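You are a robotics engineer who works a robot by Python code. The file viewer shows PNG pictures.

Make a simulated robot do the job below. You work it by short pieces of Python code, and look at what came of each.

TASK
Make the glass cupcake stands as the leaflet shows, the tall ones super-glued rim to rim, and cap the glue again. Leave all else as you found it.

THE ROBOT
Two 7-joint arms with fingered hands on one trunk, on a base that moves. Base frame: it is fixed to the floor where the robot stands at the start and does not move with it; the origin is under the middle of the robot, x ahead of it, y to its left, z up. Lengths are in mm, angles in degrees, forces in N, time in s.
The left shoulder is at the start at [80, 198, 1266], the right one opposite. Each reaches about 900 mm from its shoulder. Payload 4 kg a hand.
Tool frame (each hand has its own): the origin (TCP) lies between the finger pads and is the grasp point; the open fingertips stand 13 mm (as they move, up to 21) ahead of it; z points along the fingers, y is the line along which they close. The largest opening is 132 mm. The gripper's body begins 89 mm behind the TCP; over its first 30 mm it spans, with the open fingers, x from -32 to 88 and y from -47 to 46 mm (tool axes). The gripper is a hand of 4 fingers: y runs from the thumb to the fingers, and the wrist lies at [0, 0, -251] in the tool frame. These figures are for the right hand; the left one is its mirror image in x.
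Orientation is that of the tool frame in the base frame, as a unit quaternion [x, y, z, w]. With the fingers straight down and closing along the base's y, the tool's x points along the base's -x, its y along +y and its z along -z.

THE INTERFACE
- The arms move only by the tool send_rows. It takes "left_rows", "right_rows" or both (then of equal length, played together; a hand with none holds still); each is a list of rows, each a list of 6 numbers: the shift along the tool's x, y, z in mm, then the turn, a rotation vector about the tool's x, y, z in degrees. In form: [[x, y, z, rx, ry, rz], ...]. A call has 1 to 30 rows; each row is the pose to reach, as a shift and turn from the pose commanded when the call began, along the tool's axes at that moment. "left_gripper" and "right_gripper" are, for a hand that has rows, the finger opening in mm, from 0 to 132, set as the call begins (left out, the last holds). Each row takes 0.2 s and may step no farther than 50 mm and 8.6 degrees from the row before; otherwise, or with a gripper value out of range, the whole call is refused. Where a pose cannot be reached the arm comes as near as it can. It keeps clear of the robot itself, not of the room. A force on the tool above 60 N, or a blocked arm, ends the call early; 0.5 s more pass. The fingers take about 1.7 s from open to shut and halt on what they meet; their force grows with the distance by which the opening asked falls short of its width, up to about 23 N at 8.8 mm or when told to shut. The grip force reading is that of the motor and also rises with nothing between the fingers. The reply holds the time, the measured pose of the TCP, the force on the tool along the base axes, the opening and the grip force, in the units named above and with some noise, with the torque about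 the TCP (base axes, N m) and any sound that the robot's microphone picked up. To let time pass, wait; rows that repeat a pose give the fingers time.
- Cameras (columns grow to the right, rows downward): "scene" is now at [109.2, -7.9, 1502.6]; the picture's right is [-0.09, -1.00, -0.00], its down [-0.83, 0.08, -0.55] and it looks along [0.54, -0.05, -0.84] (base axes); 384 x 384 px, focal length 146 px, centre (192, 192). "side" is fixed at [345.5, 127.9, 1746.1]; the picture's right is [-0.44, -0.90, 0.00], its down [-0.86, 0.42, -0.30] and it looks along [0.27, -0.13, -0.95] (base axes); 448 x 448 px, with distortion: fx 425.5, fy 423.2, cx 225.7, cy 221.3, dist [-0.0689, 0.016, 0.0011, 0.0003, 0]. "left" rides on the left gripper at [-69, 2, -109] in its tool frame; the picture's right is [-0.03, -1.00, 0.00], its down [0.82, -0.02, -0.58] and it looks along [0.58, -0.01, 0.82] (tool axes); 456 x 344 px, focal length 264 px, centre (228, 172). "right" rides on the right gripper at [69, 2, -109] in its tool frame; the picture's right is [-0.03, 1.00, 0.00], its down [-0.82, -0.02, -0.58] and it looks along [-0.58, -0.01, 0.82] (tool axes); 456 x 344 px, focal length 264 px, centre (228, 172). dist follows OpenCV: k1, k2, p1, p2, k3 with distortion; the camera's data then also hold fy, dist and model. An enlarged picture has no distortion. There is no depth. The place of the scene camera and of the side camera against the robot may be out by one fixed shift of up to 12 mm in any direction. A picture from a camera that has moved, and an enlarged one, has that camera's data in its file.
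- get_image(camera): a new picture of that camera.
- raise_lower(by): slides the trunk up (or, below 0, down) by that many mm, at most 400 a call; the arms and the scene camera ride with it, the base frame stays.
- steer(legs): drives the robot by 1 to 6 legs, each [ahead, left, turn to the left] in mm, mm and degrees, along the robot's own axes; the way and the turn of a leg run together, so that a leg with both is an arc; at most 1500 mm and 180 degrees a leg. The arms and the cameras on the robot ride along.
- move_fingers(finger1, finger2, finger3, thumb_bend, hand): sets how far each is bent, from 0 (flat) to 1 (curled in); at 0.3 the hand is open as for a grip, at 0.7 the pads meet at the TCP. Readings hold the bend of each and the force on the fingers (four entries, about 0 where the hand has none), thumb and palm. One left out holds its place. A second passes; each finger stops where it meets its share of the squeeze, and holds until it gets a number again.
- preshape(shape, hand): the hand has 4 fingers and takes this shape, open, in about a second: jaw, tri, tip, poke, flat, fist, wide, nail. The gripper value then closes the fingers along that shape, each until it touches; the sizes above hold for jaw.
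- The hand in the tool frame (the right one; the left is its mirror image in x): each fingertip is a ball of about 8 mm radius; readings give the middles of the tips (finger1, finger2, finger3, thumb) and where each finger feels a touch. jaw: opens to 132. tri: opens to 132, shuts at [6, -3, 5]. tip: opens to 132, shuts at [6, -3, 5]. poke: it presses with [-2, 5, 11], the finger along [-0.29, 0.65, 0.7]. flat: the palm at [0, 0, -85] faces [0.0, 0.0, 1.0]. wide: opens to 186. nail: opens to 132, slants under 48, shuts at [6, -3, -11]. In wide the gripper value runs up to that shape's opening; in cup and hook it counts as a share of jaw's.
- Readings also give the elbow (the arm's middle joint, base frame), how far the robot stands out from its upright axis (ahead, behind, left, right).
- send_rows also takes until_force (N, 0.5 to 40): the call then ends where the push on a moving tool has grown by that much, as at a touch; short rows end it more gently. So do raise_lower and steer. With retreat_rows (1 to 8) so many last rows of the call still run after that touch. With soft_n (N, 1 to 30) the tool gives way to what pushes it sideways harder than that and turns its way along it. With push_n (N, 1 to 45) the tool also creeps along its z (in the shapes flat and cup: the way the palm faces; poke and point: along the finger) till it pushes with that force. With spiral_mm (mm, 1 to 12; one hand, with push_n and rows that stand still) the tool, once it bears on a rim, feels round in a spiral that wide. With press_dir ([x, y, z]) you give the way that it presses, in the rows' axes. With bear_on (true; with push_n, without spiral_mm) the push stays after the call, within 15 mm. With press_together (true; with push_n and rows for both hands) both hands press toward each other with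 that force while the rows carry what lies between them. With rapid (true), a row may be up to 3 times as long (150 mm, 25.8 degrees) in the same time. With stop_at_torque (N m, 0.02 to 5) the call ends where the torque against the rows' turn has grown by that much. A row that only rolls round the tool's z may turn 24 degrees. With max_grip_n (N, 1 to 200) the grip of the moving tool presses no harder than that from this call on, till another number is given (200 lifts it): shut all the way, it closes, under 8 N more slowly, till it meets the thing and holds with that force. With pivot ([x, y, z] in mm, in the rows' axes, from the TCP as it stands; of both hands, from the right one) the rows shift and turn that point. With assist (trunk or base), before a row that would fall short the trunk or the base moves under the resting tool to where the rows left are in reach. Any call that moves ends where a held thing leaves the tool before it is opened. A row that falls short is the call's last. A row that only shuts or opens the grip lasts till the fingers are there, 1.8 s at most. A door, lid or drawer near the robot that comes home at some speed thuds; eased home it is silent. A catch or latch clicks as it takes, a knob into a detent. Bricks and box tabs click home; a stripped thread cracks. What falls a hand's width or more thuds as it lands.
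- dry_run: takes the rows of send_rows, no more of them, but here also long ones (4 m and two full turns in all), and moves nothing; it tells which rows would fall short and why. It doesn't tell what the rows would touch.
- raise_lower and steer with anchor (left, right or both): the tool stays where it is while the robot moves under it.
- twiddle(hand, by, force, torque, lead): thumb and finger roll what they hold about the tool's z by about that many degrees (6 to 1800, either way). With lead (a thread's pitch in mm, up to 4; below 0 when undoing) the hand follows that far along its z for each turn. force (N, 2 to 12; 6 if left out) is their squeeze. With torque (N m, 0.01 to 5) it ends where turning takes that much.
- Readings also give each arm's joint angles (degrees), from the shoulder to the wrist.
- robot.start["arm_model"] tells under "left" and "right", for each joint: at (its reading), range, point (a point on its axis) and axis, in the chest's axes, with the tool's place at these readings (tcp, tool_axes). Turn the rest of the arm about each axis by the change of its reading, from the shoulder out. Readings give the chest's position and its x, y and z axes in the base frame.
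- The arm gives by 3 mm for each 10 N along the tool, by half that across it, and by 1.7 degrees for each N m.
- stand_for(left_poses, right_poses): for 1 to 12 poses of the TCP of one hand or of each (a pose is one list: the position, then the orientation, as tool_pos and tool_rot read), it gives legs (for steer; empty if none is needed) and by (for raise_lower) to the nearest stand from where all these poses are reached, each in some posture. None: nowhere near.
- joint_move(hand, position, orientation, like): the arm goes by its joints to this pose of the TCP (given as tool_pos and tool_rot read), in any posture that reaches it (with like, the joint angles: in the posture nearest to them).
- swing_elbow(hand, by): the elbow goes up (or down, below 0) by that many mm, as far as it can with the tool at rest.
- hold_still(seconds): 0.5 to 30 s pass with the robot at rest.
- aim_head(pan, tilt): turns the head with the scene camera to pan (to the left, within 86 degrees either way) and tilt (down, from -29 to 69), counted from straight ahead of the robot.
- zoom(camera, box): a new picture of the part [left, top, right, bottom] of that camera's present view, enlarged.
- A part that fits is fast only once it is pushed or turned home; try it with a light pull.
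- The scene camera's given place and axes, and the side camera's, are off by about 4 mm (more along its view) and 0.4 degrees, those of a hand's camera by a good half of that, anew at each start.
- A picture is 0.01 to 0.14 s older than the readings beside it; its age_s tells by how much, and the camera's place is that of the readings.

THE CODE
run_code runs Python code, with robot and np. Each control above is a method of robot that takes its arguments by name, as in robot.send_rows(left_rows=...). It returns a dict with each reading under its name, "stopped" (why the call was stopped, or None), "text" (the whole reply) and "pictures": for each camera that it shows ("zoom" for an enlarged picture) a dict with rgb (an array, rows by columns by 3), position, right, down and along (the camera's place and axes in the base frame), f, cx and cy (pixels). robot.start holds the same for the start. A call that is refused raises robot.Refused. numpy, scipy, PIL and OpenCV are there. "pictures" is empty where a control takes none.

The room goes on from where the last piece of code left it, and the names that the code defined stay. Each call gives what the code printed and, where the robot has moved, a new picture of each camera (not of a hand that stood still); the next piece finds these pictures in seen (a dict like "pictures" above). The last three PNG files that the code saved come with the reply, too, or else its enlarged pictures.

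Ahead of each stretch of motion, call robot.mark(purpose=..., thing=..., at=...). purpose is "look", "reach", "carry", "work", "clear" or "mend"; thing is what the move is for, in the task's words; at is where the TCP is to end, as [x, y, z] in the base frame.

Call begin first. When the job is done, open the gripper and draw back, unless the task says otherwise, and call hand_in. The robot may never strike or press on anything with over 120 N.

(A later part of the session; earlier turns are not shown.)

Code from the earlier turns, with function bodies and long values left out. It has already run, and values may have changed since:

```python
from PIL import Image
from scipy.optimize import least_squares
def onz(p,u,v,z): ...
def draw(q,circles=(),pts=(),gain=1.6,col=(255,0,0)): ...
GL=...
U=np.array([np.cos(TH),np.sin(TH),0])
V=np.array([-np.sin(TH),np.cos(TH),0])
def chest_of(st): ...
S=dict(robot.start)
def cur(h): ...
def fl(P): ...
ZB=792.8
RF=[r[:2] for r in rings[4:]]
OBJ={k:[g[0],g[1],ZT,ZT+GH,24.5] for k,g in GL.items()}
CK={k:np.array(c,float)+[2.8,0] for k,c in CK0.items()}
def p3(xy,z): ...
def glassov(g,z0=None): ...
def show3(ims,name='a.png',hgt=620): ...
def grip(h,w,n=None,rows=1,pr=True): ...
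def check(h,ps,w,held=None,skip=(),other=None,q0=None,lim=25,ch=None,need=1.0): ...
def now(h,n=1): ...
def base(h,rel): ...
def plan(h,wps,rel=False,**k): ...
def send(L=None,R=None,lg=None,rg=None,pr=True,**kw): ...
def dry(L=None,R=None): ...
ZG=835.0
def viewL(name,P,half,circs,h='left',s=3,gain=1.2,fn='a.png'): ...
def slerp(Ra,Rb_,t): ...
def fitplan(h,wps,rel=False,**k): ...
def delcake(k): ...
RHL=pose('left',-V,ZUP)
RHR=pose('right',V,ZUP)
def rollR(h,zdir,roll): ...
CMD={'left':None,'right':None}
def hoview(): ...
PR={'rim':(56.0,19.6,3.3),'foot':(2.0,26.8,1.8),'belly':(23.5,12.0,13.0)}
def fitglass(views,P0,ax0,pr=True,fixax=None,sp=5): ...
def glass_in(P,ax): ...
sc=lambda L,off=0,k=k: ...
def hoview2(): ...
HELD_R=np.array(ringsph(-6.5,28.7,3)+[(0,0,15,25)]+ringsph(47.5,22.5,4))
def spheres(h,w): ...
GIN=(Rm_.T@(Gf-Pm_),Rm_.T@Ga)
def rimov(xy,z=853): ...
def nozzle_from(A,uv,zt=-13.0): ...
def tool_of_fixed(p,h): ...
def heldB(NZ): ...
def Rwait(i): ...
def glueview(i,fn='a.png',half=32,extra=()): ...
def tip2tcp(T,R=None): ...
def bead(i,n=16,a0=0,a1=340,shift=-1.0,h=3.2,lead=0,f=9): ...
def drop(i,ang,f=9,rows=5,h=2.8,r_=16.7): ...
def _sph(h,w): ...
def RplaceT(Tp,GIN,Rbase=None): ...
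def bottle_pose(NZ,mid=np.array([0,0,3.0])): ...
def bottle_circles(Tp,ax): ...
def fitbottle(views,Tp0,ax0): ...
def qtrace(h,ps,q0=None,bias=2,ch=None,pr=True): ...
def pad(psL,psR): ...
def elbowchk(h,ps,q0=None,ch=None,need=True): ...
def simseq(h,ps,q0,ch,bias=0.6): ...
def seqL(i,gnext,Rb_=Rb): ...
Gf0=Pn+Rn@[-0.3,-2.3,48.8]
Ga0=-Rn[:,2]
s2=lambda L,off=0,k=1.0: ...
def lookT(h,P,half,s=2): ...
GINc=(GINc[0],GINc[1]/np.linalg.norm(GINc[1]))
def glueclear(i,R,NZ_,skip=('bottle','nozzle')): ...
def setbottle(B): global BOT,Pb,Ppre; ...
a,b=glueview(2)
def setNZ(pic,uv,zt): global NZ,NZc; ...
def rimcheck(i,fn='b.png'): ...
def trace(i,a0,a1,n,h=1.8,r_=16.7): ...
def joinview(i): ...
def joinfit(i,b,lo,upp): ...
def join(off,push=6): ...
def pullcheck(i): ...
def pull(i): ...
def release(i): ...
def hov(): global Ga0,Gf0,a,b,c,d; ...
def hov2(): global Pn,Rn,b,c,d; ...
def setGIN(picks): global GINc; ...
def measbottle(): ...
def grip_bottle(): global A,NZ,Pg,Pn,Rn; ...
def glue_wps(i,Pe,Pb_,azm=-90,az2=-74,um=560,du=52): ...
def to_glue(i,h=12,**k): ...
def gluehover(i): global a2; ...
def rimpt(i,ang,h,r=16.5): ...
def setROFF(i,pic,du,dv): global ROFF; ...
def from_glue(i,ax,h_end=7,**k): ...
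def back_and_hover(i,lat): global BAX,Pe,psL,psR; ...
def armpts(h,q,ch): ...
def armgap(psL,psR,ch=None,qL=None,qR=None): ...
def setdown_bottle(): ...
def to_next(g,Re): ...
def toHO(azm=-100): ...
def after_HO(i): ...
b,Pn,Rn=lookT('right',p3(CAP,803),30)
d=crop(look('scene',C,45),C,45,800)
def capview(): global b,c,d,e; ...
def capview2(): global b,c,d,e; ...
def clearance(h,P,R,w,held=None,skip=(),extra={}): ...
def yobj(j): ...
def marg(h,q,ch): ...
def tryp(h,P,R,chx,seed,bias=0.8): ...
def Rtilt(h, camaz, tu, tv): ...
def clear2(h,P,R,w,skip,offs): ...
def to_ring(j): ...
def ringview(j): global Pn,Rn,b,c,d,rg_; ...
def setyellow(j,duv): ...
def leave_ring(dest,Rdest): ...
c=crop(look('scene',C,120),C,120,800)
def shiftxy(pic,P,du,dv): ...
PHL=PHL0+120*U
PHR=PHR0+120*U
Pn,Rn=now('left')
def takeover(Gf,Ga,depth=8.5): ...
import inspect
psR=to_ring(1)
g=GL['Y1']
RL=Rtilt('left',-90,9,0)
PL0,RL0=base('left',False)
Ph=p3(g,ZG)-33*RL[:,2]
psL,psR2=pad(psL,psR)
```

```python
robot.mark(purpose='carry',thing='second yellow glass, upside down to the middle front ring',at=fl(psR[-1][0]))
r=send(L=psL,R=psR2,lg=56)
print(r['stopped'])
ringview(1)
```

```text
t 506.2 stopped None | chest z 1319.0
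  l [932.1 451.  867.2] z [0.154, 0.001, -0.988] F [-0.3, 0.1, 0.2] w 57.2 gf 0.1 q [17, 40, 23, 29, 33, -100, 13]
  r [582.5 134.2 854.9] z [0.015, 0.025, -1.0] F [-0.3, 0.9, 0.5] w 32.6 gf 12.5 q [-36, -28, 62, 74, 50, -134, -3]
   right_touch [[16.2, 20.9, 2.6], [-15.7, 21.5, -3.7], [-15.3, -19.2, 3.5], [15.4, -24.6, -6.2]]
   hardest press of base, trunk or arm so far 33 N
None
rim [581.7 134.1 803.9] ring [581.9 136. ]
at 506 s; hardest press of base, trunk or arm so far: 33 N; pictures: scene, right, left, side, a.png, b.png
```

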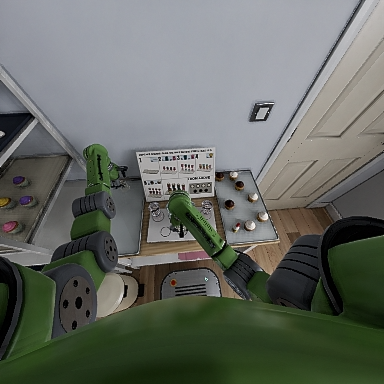

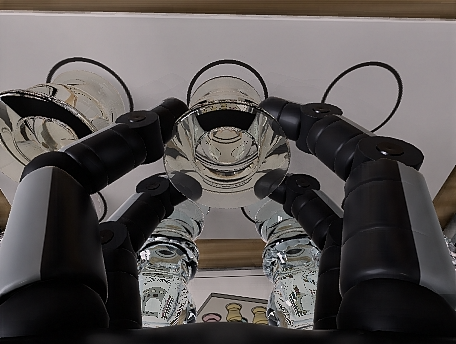

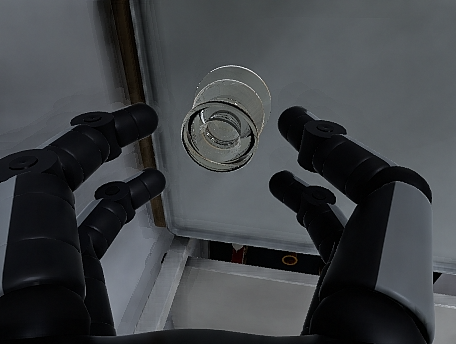

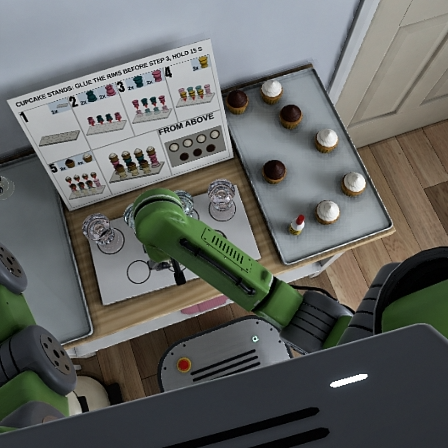

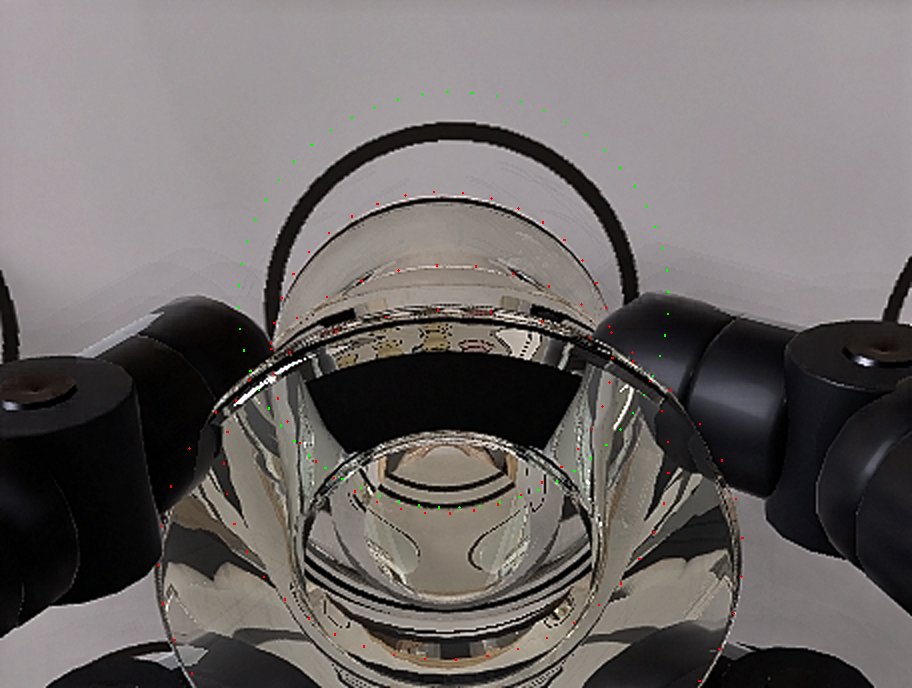

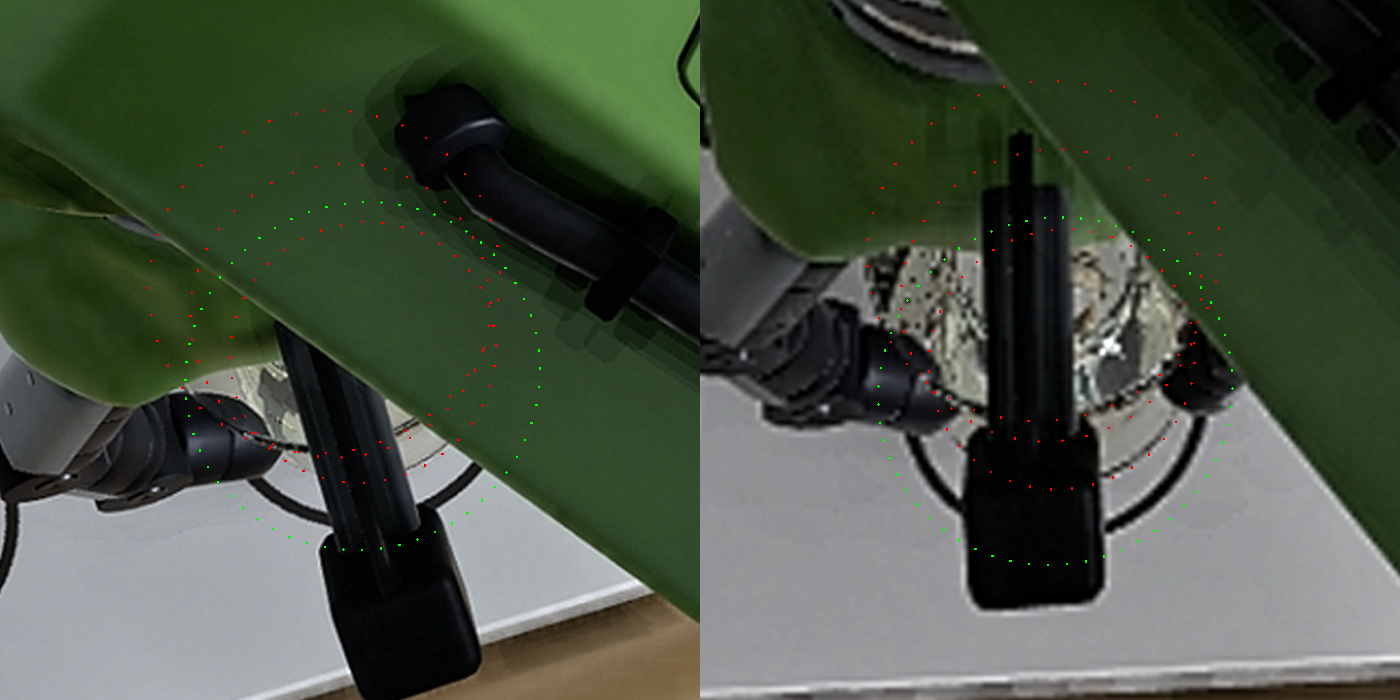

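```python
pts=[(272,310),(281,245),(322,181),(385,141),(455,131),(530,146),(595,195),(630,285)]
Q=np.array([onz(b,u,v,ZB)[:2] for u,v in pts])
s=least_squares(lambda x:np.hypot(Q[:,0]-x[0],Q[:,1]-x[1])-x[2],[*RF[1],26]); print(s.x,np.round(s.fun,1))
Gb,Ab=fitglass([(b,{'foot':[(160,570),(741,575),(215,412),(690,412),(450,308)],'rim':[(445,198),(340,236),(550,236),(290,300),(598,300)]})],Pn+Rn@GINc[0],Rn@GINc[1],fixax=0.03)
rim=Gb+60.3*Ab; print('rim',rim,'d uv',(s.x[:2]-rim[:2])@U[:2],(s.x[:2]-rim[:2])@V[:2])
print(cur('right')[0],base('right',False)[0])
```

```text
[581.2 135.6  25.9] [-0.1  0.1  0.1  0.  -0.3 -0.   0.2 -0.1]
foot [582.4 134.1 862.6] axis [-0.004, 0.002, -1.0] res [-0.1 -0.1  0.  -0.   0.   0.  -0.1 -0.   0.2  0.1]
rim [582.2 134.2 802.3] d uv -1.0715815184005175 1.2749802872768383
[582.5 134.2 854.9] [582.9 133.3 854.1]
at 506 s; hardest press of base, trunk or arm so far: 33 N; pictures: none, as the robot has not moved
```

```python
setyellow(1,(-1.0,1.2))
Pn,Rn=now('right'); print(Pn)
g=GL['Y1']; A=viewL('',p3(g,825),50,glassov(g),s=2,fn='b.png')
```

```text
t 508.3 stopped stopped in row 8 (right hand): the force on the tool changed by as much as was asked; the commanded pose now lies on the row's line, as far along as the tool got | chest z 1319.0
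  l [932.5 451.  867.7] z [0.154, 0.001, -0.988] F [-0.1, -0.6, 0.2] w 57.2 gf 0.0 q [17, 40, 22, 29, 33, -100, 13]
  r [581.4 134.8 843.9] z [0.015, 0.023, -1.0] F [0.5, -0.2, -0.1] w 32.7 gf 11.6 q [-37, -28, 59, 74, 49, -132, -5]
   right_touch [[16.1, 20.7, 3.8], [-15.8, 22.3, -3.4], [-15.4, -18.8, 5.0], [16.5, -24.0, -6.0]]
   hardest press of base, trunk or arm so far 33 N
   stopped in row 8 (right hand) the force on the tool changed by as much as was asked; the commanded pose now lies on the row's line, as far along as the tool got
t 509.6 stopped None | chest z 1319.0
  l [932.3 451.  867.7] z [0.154, 0.001, -0.988] F [-0.4, 0.2, 0.4] w 57.2 gf 0.0 q [17, 40, 22, 29, 33, -100, 13]
  r [582.7 134.9 843.2] z [0.015, 0.023, -1.0] F [0.6, -0.2, -0.3] w 62.5 gf 0.0 q [-37, -28, 59, 74, 49, -132, -5]
   left_mean force [0.03, 0.17, -0.18]
   right_mean force [-0.05, -0.05, -0.09]
   hardest press of base, trunk or arm so far 33 N
   tips [[18.8, 40.5, 4.6], [-17.4, 38.8, 4.5], [-17.7, -40.2, 5.5], [18.4, -38.6, 5.8]] ff [0.0, 0.0, 0.0, 0.0, 0.0, 0.0]
[581.2 134.  840.4]
at 510 s; hardest press of base, trunk or arm so far: 33 N; pictures: scene, right, side, a.png, b.png
```

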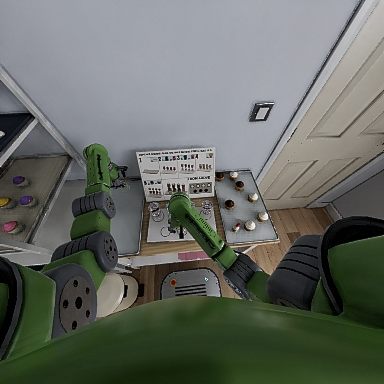

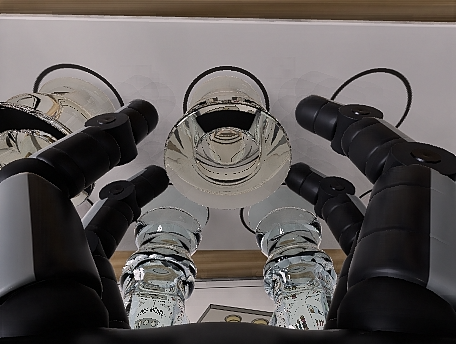

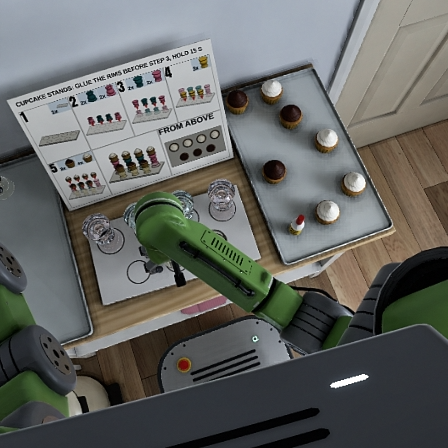

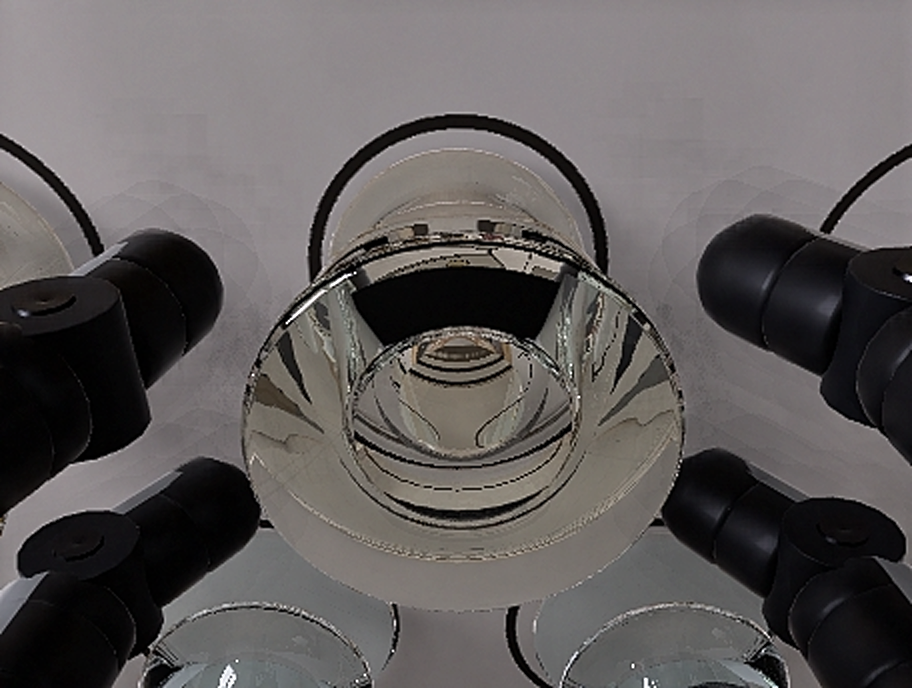

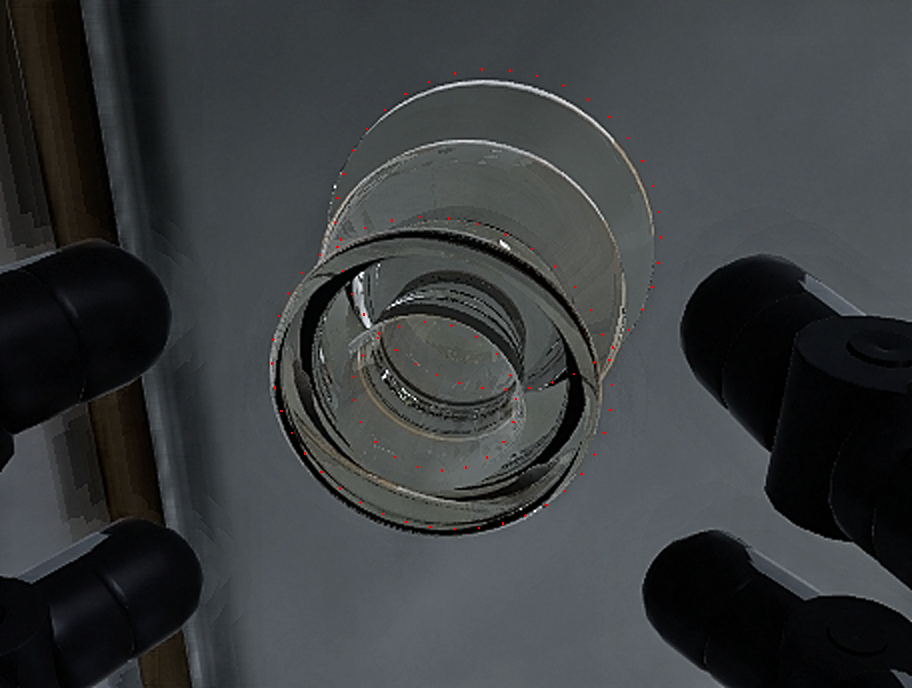

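```python
g2=shiftxy(A,p3(g,838),-5,4); print(g2)
PR0,RR0=base('right',False); print(PR0)
psR=fitplan('right',[(PR0+[0,0,32],RR0,9),(PR0+[0,0,95]-6*U,RR0,22)])
psL=plan('left',[(p3(g2,830)-5*RL[:,2],RL,9)])
check('right',psR,62,need=None); elbowchk('right',psR); check('left',psL,52,skip=('Y1',)); print(len(psL),len(psR))
print(cur('left')[0]-base('left',False)[0])
```

```text
[937.7 451.4]
   right cmd [582.7 134.2 842.2] meas-cmd [0.  0.7 1. ] rot [-0.13, 0.03, -0.12]
[582.7 134.2 842.2]
 check right 9 rows; ik (0.0, 0.0, 8) q [ -36.9  -36.3   82.8   68.1   61.4 -148.7    8. ] {'F2': (6.8, 0, 11), 'F2f': (2.9, 0, 11), 'F1': (7.1, 1, 15), 'F1f': (3.1, 1, 15)}
    right minJ2 -35 at 8; trunk margin 58 at 0 [16.0, 243.0, -149.0] |J6|min 132 end [-37, -35, 81, 70, 63, -151, 10]
 check left 6 rows; ik (0.0, 0.0, 5) q [ 16.7  47.3  10.1  28.1  29.8 -91.5   9.9] {}
6 9
[ 0.5 -0.4  0.1]
at 510 s; hardest press of base, trunk or arm so far: 33 N; pictures: scene, side
```

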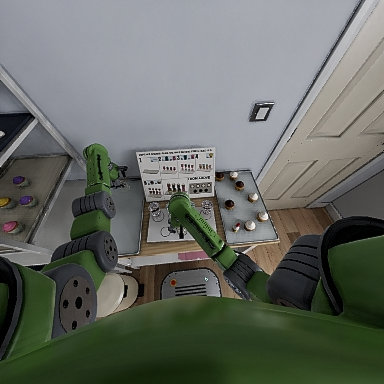

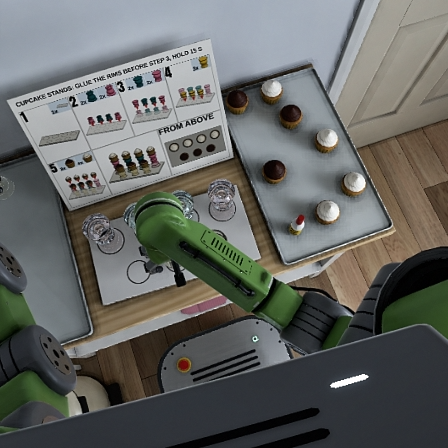

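```python
psL,psR=pad(psL,psR)
robot.mark(purpose='reach',thing='last yellow glass',at=fl(psL[-1][0]))
r=send(L=psL,R=psR,lg=52)
grip('left',0,12,rows=6)
Pn,Rn=now('left'); A=viewL('',p3(g2,825),50,glassov(g2),s=2,fn='a.png')
```

```text
t 512.4 stopped None | chest z 1319.0
  l [937.5 451.6 834.2] z [0.154, 0.001, -0.988] F [0.2, 0.1, -0.4] w 51.8 gf 0.1 q [17, 47, 13, 25, 29, -90, 9]
  r [575.3 134.8 936.8] z [0.015, 0.023, -1.0] F [0.0, 0.1, -0.5] w 62.2 gf 0.1 q [-37, -36, 82, 69, 62, -150, 9]
   hardest press of base, trunk or arm so far 33 N
t 515.3 stopped None | chest z 1319.0
  l [937.8 451.7 835.5] z [0.152, 0.002, -0.988] F [-1.3, 0.2, 1.1] w 18.3 gf 8.2 q [17, 47, 13, 24, 29, -90, 9]
  r [575.1 134.8 936.9] z [0.015, 0.025, -1.0] F [0.8, -0.1, 0.3] w 62.2 gf 0.1 q [-37, -36, 82, 69, 62, -150, 9]
   left_mean force [-0.05, -0.03, 0.18]
   left_touch [[-14.5, 6.8, 10.0], [17.3, 12.8, 1.2], [14.0, -23.6, 11.6], [-14.1, -15.1, 3.3]]
   right_mean force [0.03, 0.15, 0.07]
   hardest press of base, trunk or arm so far 33 N
   tips [[-18.4, 9.2, 5.0], [18.4, 17.5, 3.7], [18.2, -25.2, 5.5], [-18.9, -13.9, 3.8]] ff [8.9, 6.3, 10.8, 0.0, 7.5, 0.0]
at 515 s; hardest press of base, trunk or arm so far: 33 N; pictures: scene, right, left, side, a.png
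```

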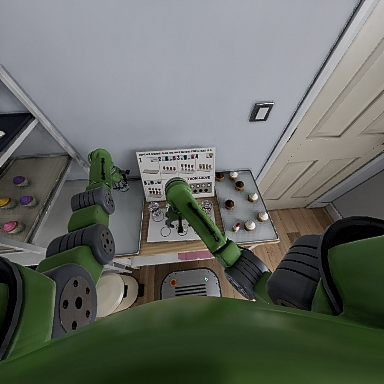

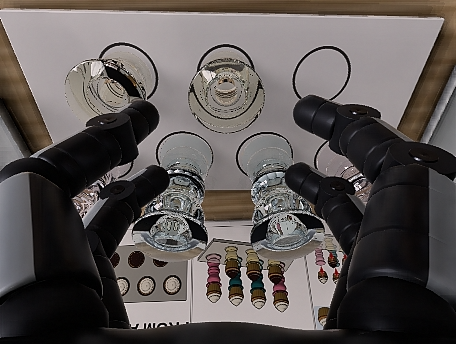

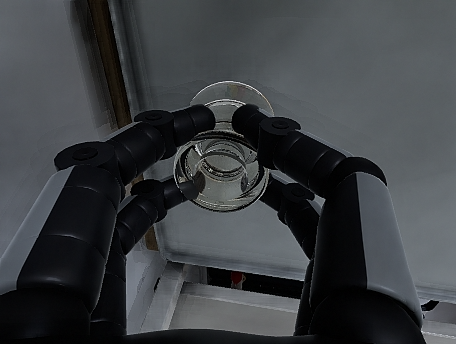

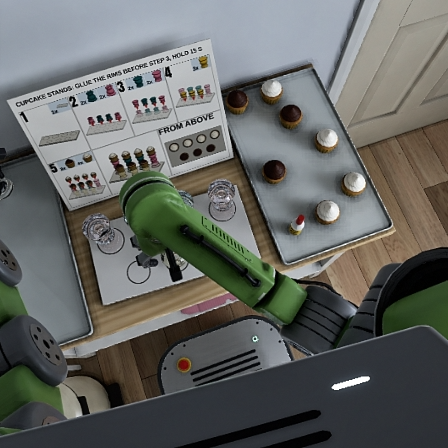

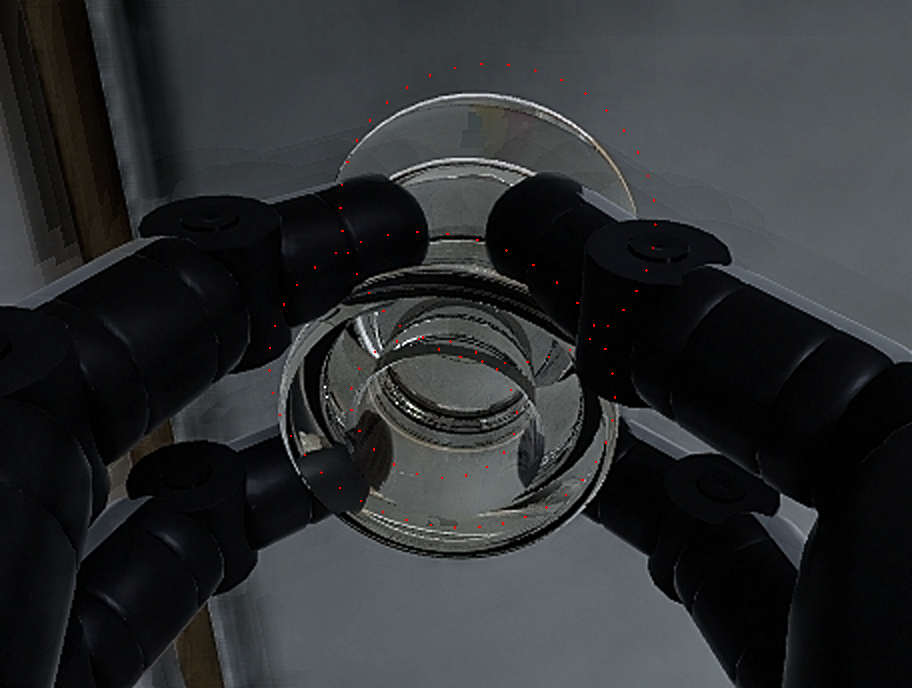

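```python
OBJ.pop('Y1',None); CMD['left']=None
PL0,RL0=base('left',False); PR0,RR0=base('right',False)
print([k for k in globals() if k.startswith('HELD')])
HL=np.array([[3,-2,z,r_] for z,r_ in((0,24),(15,24),(30,26),(40,20))]+[[3+24*np.cos(t),-2+24*np.sin(t),47,6] for t in np.linspace(0,2*np.pi,12,endpoint=False)])
psL=fitplan('left',[(PL0+[0,0,20]-2*U,RL0,8),(PL0+[0,0,75]-14*U,RL0,22),((PL0+PHL)/2*[1,1,0]+[0,0,995]-20*U,slerp(RL0,RHL,0.5),32),(PHL,RHL,24)])
dest=PHR-45*V
psR=fitplan('right',[((PR0+dest)/2*[1,1,0]+[0,0,1005]-10*U,slerp(RR0,RHR,0.45),30),(dest,RHR,24)])
print(len(psL),len(psR)); psL,psR=pad(psL,psR)
check('left',psL,20,held=HL,other=('right',66,psR),need=None); check('right',psR,66,need=None); elbowchk('left',psL,need=False); elbowchk('right',psR,need=False); armgap(psL,psR)
t=dry(L=psL,R=psR)
```

```text
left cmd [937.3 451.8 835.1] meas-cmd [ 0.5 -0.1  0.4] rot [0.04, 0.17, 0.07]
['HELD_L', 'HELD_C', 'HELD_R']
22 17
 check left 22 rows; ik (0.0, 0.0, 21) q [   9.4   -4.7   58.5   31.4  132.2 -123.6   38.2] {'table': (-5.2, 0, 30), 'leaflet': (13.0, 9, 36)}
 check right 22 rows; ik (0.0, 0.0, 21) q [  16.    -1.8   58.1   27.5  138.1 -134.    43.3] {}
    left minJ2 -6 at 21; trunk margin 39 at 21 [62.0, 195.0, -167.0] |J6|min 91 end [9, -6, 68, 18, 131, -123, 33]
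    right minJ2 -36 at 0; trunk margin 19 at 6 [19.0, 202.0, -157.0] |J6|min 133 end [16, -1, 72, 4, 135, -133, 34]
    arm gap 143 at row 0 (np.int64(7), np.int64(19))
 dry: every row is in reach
at 515 s; hardest press of base, trunk or arm so far: 33 N; pictures: scene, side
```

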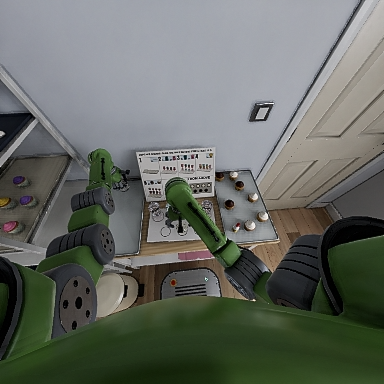

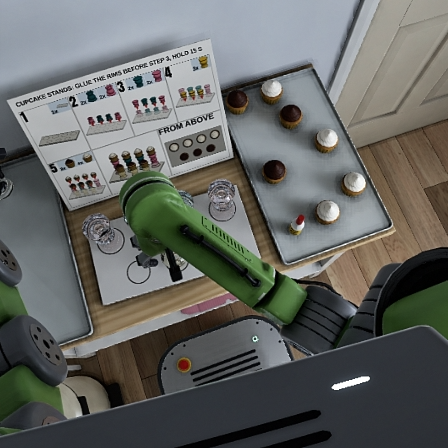

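```python
psL=fitplan('left',[(PL0+[0,0,20]-2*U,RL0,8),(PL0+[0,0,75]-20*U,RL0,22),((PL0+PHL)/2*[1,1,0]+[0,0,1000]-48*U+10*V,slerp(RL0,RHL,0.5),32),(PHL,RHL,24)])
psR=fitplan('right',[((PR0+dest)/2*[1,1,0]+[0,0,1005]-10*U,slerp(RR0,RHR,0.45),30),(dest,RHR,24)])
psL,psR=pad(psL,psR)
check('left',psL[2:],20,held=HL,other=('right',66,psR[2:]),need=18,lim=60); elbowchk('left',psL); armgap(psL,psR)
robot.mark(purpose='carry',thing='last yellow glass, to the hand-over that turns it upside down',at=fl(PHL))
r=send(L=psL,R=psR,rg=66)
hov()
```

```text
check left 20 rows; ik (0.0, 0.0, 19) q [   9.4   -4.9   59.8   29.9  132.1 -123.6   37.6] {'table': (9.2, 0, 30), 'wall': (41.8, 0, 17), 'leaflet': (28.3, 7, 35), 'T0': (58.9, 11, 41), 'T0f': (55.7, 11, 41), 'otherhand': (28.1, 19, 41)}
Traceback (most recent call last):
  File "code196", line 4, in <module>
    check('left',psL[2:],20,held=HL,other=('right',66,psR[2:]),need=18,lim=60); elbowchk('left',psL); armgap(psL,psR)
    ~~~~~^^^^^^^^^^^^^^^^^^^^^^^^^^^^^^^^^^^^^^^^^^^^^^^^^^^^^^^^^^^^^^^^^^^^^
  File "code33", line 27, in check
    if need is not None: assert min(v[0] for v in best.values())>=need,'too close'
                                ^^^^^^^^^^^^^^^^^^^^^^^^^^^^^^^^^^^^^^
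AssertionError: too close
at 515 s; hardest press of base, trunk or arm so far: 33 N; pictures: none, as the robot has not moved
```

```python
elbowchk('left',psL); armgap(psL,psR)
robot.mark(purpose='carry',thing='last yellow glass, to the hand-over that turns it upside down',at=fl(PHL))
r=send(L=psL,R=psR,rg=66)
hov()
```

```text
left minJ2 -6 at 20; trunk margin 38 at 19 [63.0, 195.0, -167.0] |J6|min 91 end [9, -6, 68, 18, 131, -123, 33]
    arm gap 143 at row 0 (np.int64(7), np.int64(19))
t 520.7 stopped None | chest z 1317.4
  l [ 737.9  123.  1021.2] z [-0.001, -1.0, -0.005] F [-0.6, -0.5, -1.8] w 18.2 gf 11.9 q [10, -6, 70, 16, 131, -124, 33]
  r [ 728.    33.6 1019.3] z [-0.001, 1.0, 0.003] F [0.0, -0.3, -0.1] w 65.3 gf 0.1 q [16, -3, 67, 16, 137, -134, 39]
   left_touch [[-14.3, 6.1, 10.5], [16.4, 13.3, 4.9], [14.6, -21.3, 8.7], [-13.9, -15.7, -1.4]]
   hardest press of base, trunk or arm so far 33 N
[ 739.8  121.4 1020.8] [ 732.7   73.6 1018.7] [0.1 1.  0. ]
at 521 s; hardest press of base, trunk or arm so far: 33 N; pictures: scene, right, left, side, a.png, b.png
```

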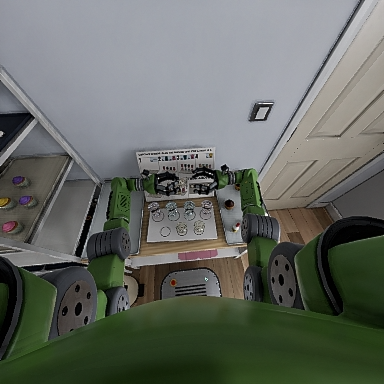

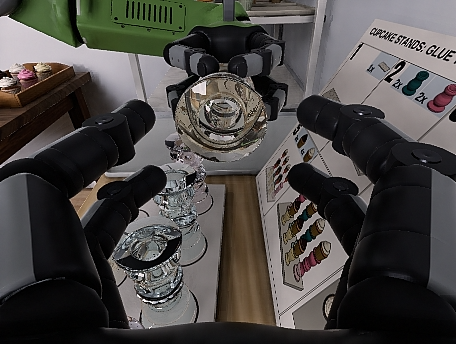

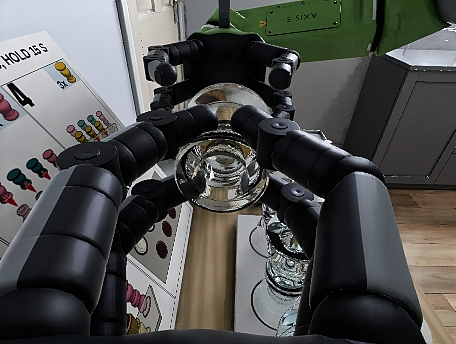

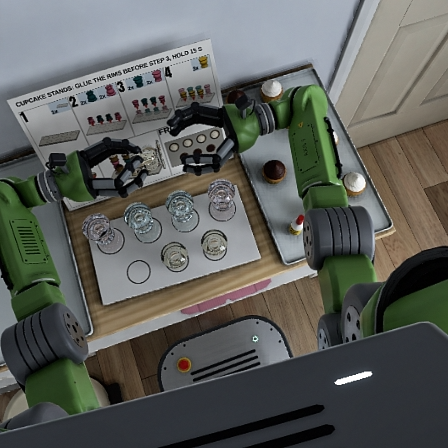

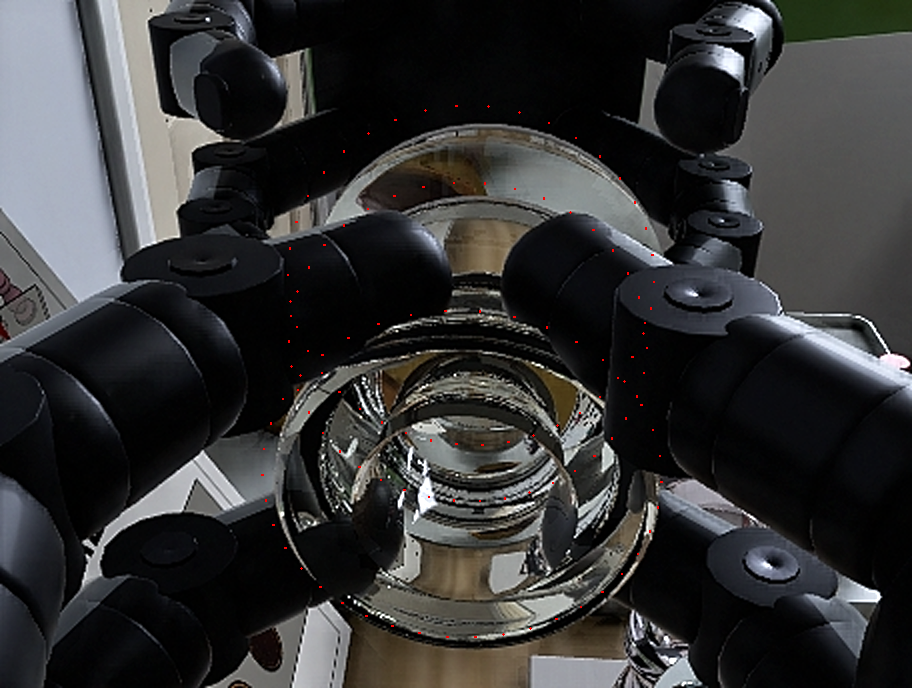

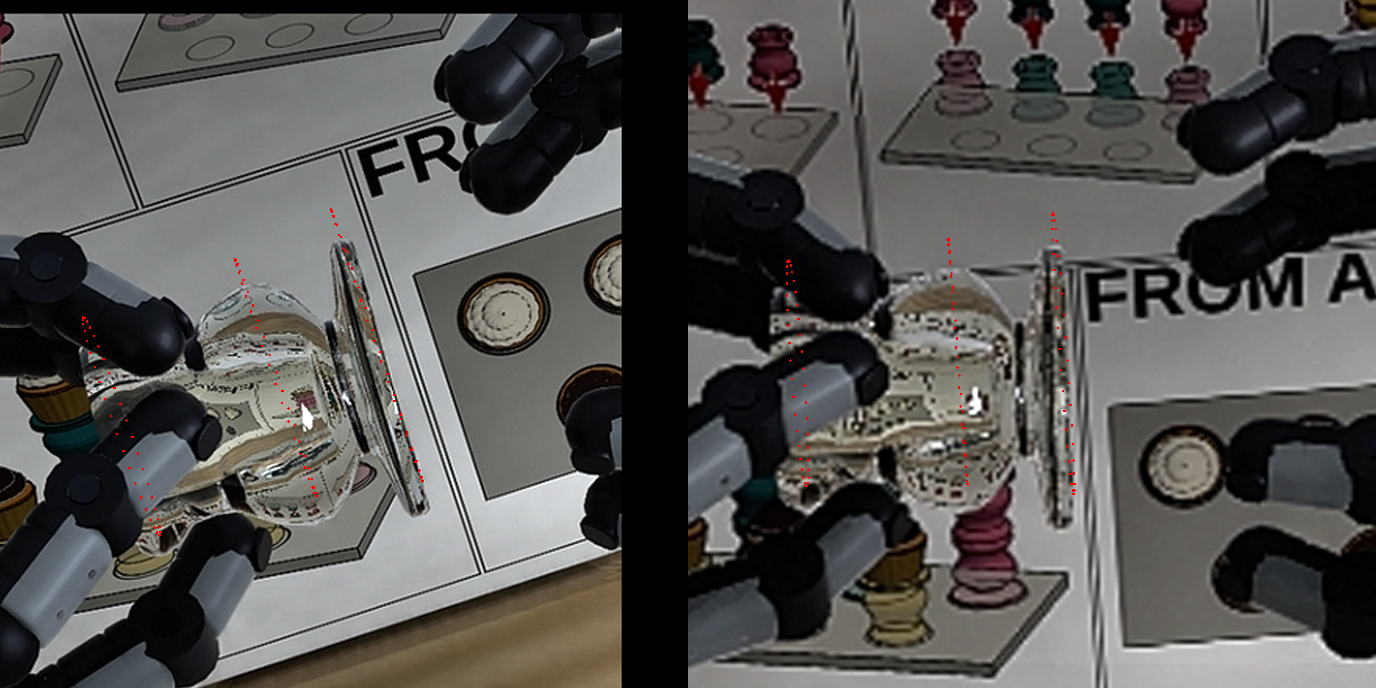

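```python
print(PR.keys())
bk=[k for k in PR if k not in('foot','rim')][0]
va=(a,{'foot':[(490,124),(400,146),(345,190),(580,148),(645,215)],'rim':[(275,480),(305,578),(380,630),(470,647),(570,625),(635,560),(659,490)]})
vc=(c,{'foot':[(342,240),(422,516),(398,385)],bk:[(245,283),(305,526)]})
vd=(d,{'foot':s2([(1052,245),(1062,527)],688),bk:s2([(950,268),(955,505)],688)})
Gf,Ga=fitglass([va,vc,vd],Gf0,Ga0,fixax=0.06)
gm=glass_in(Gf,Ga); Image.fromarray(draw(a,gm,gain=1.3)).save('a.png'); show3([draw(x,gm,gain=1.3) for x in (c,d)],'b.png',688); Image.fromarray(draw(b,gm,gain=1.3)).save('c.png')
```

```text
dict_keys(['rim', 'foot', 'belly'])
foot [ 728.4   74.7 1015.3] axis [0.18, 0.983, 0.044] res [ 0.4  0.8  1.2 -0.2 -1.4  0.2  0.7 -0.1 -0.8 -0.8 -0.9  0.1  0.1  1.1 -0.1 -1.4  1.7  0.8  0.8 -2.1  0.3]
at 521 s; hardest press of base, trunk or arm so far: 33 N; pictures: a.png, b.png, c.png
```

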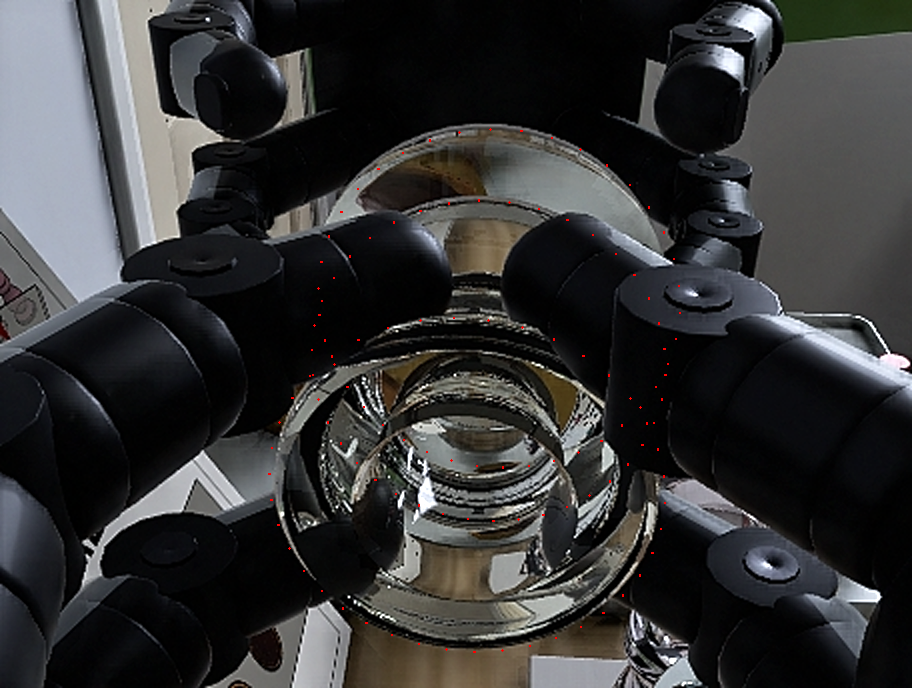

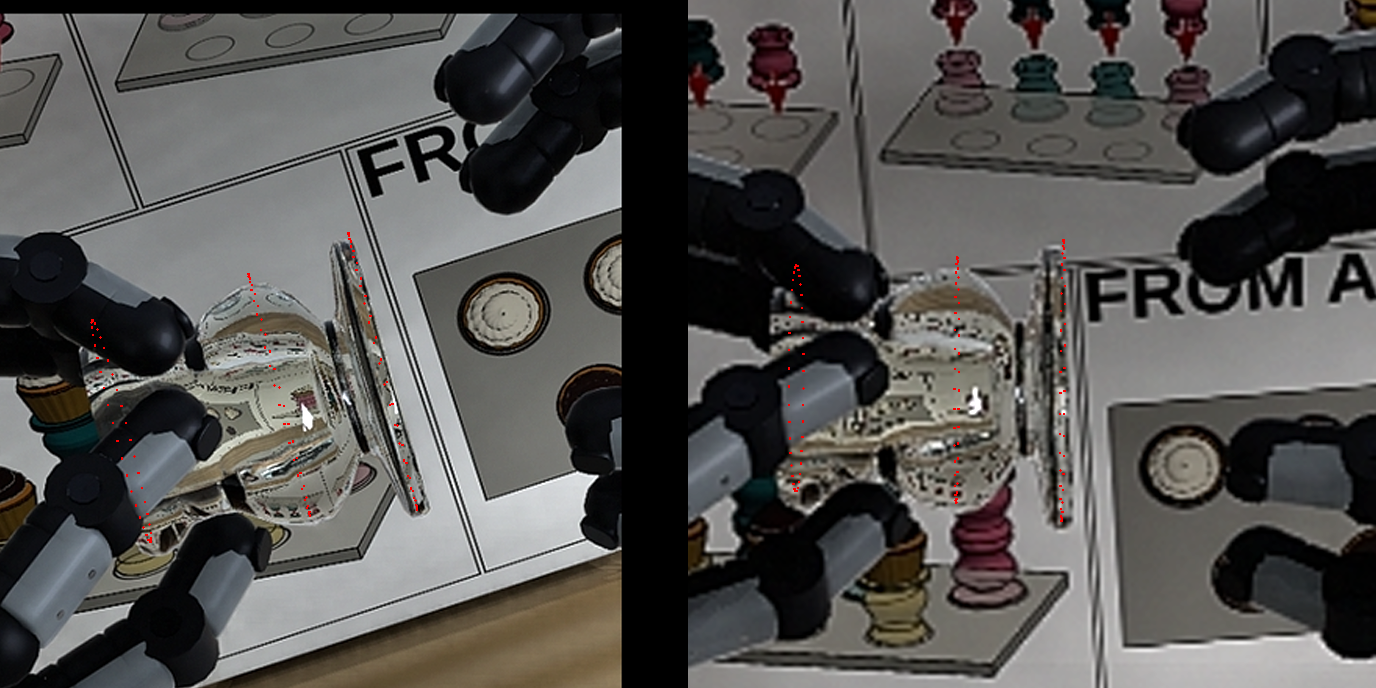

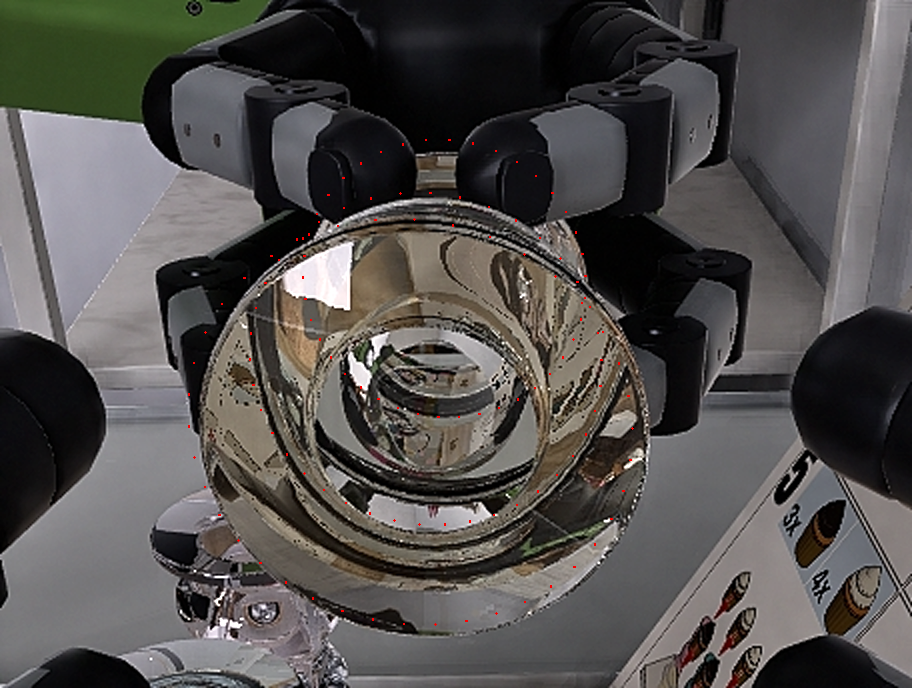

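```python
Gf2=Gf-1.0*U+[0,0,-0.7]+1.0*Ga
robot.mark(purpose='reach',thing='last yellow glass, taken over by its stem',at=fl(Gf2+8.5*Ga))
r=takeover(Gf2,Ga)
```

```text
target [ 729.1   84.1 1015. ] got [ 729.6   84.2 1014.5]
t 524.6 stopped None | chest z 1317.4
  l [ 738.   122.8 1021.2] z [-0.003, -1.0, -0.007] F [0.9, -1.6, -1.9] w 16.8 gf 12.0 q [10, -6, 70, 16, 131, -124, 34]
  r [ 729.3   84.3 1014.3] z [0.07, 0.997, 0.04] F [-1.8, 2.1, -0.4] w 32.8 gf 7.7 q [10, -12, 70, 22, 131, -118, 30]
   left_mean force [0.41, -0.63, -1.6]
   left_touch [[-13.8, 6.0, 8.2], [16.1, 14.5, 4.8], [15.0, -21.6, 8.6], [-14.2, -15.7, -1.0]]
   right_mean force [-0.38, 0.39, 0.0]
   right_touch [[14.7, 23.2, 0.1], [-15.7, 22.4, -1.3], [-14.8, -19.3, 10.9], [15.9, -23.4, -5.7]]
   hardest press of base, trunk or arm so far 33 N
   tips [[17.6, 22.1, 3.1], [-18.0, 21.9, 3.4], [-18.1, -22.0, 5.0], [18.1, -23.3, 5.7]] ff [7.0, 6.7, 8.0, 0.1, 7.4, 0.0]
at 525 s; hardest press of base, trunk or arm so far: 33 N; pictures: scene, right, side
```

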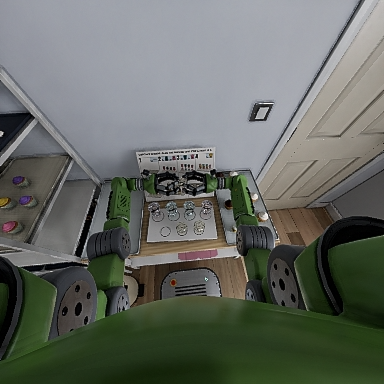

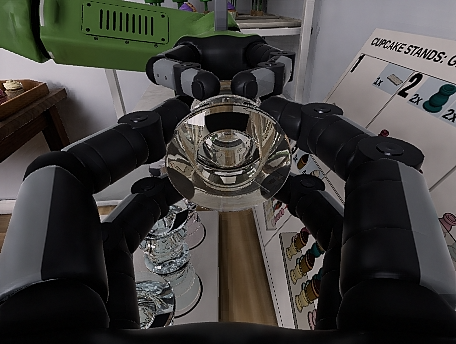

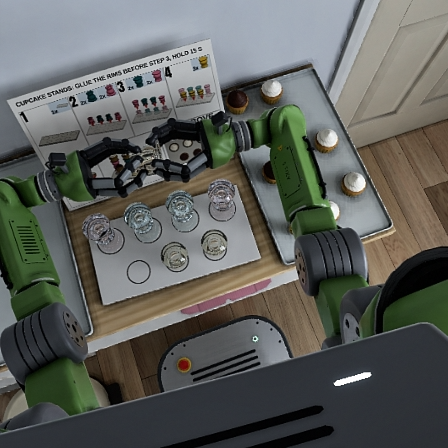

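```python
robot.mark(purpose='clear',thing='last yellow glass, left hand lets go',at=S['left_tool_pos'])
grip('left',56); hov2()
```

```text
t 526.2 stopped None | chest z 1317.4
  l [ 738.   123.2 1021.5] z [-0.002, -1.0, -0.002] F [0.3, -0.1, 0.3] w 57.2 gf 0.0 q [10, -6, 70, 16, 131, -124, 33]
  r [ 729.5   83.8 1014.2] z [0.075, 0.996, 0.043] F [-0.7, -0.3, -0.4] w 32.0 gf 8.7 q [10, -13, 70, 22, 131, -118, 30]
   left_mean force [0.38, -0.81, -0.58]
   right_mean force [-0.3, 0.76, 0.23]
   right_touch [[14.9, 22.8, 4.5], [-16.0, 23.0, -0.5], [-13.6, -20.1, 9.2], [16.3, -23.2, -5.7]]
   hardest press of base, trunk or arm so far 33 N
   tips [[-18.3, 36.2, 5.0], [18.7, 35.8, 6.7], [18.6, -39.4, 4.8], [-17.7, -36.7, 5.4]] ff [0.1, 0.1, 0.1, 0.0, 0.0, 0.0]
at 526 s; hardest press of base, trunk or arm so far: 33 N; pictures: scene, left, side, b.png, a.png
```

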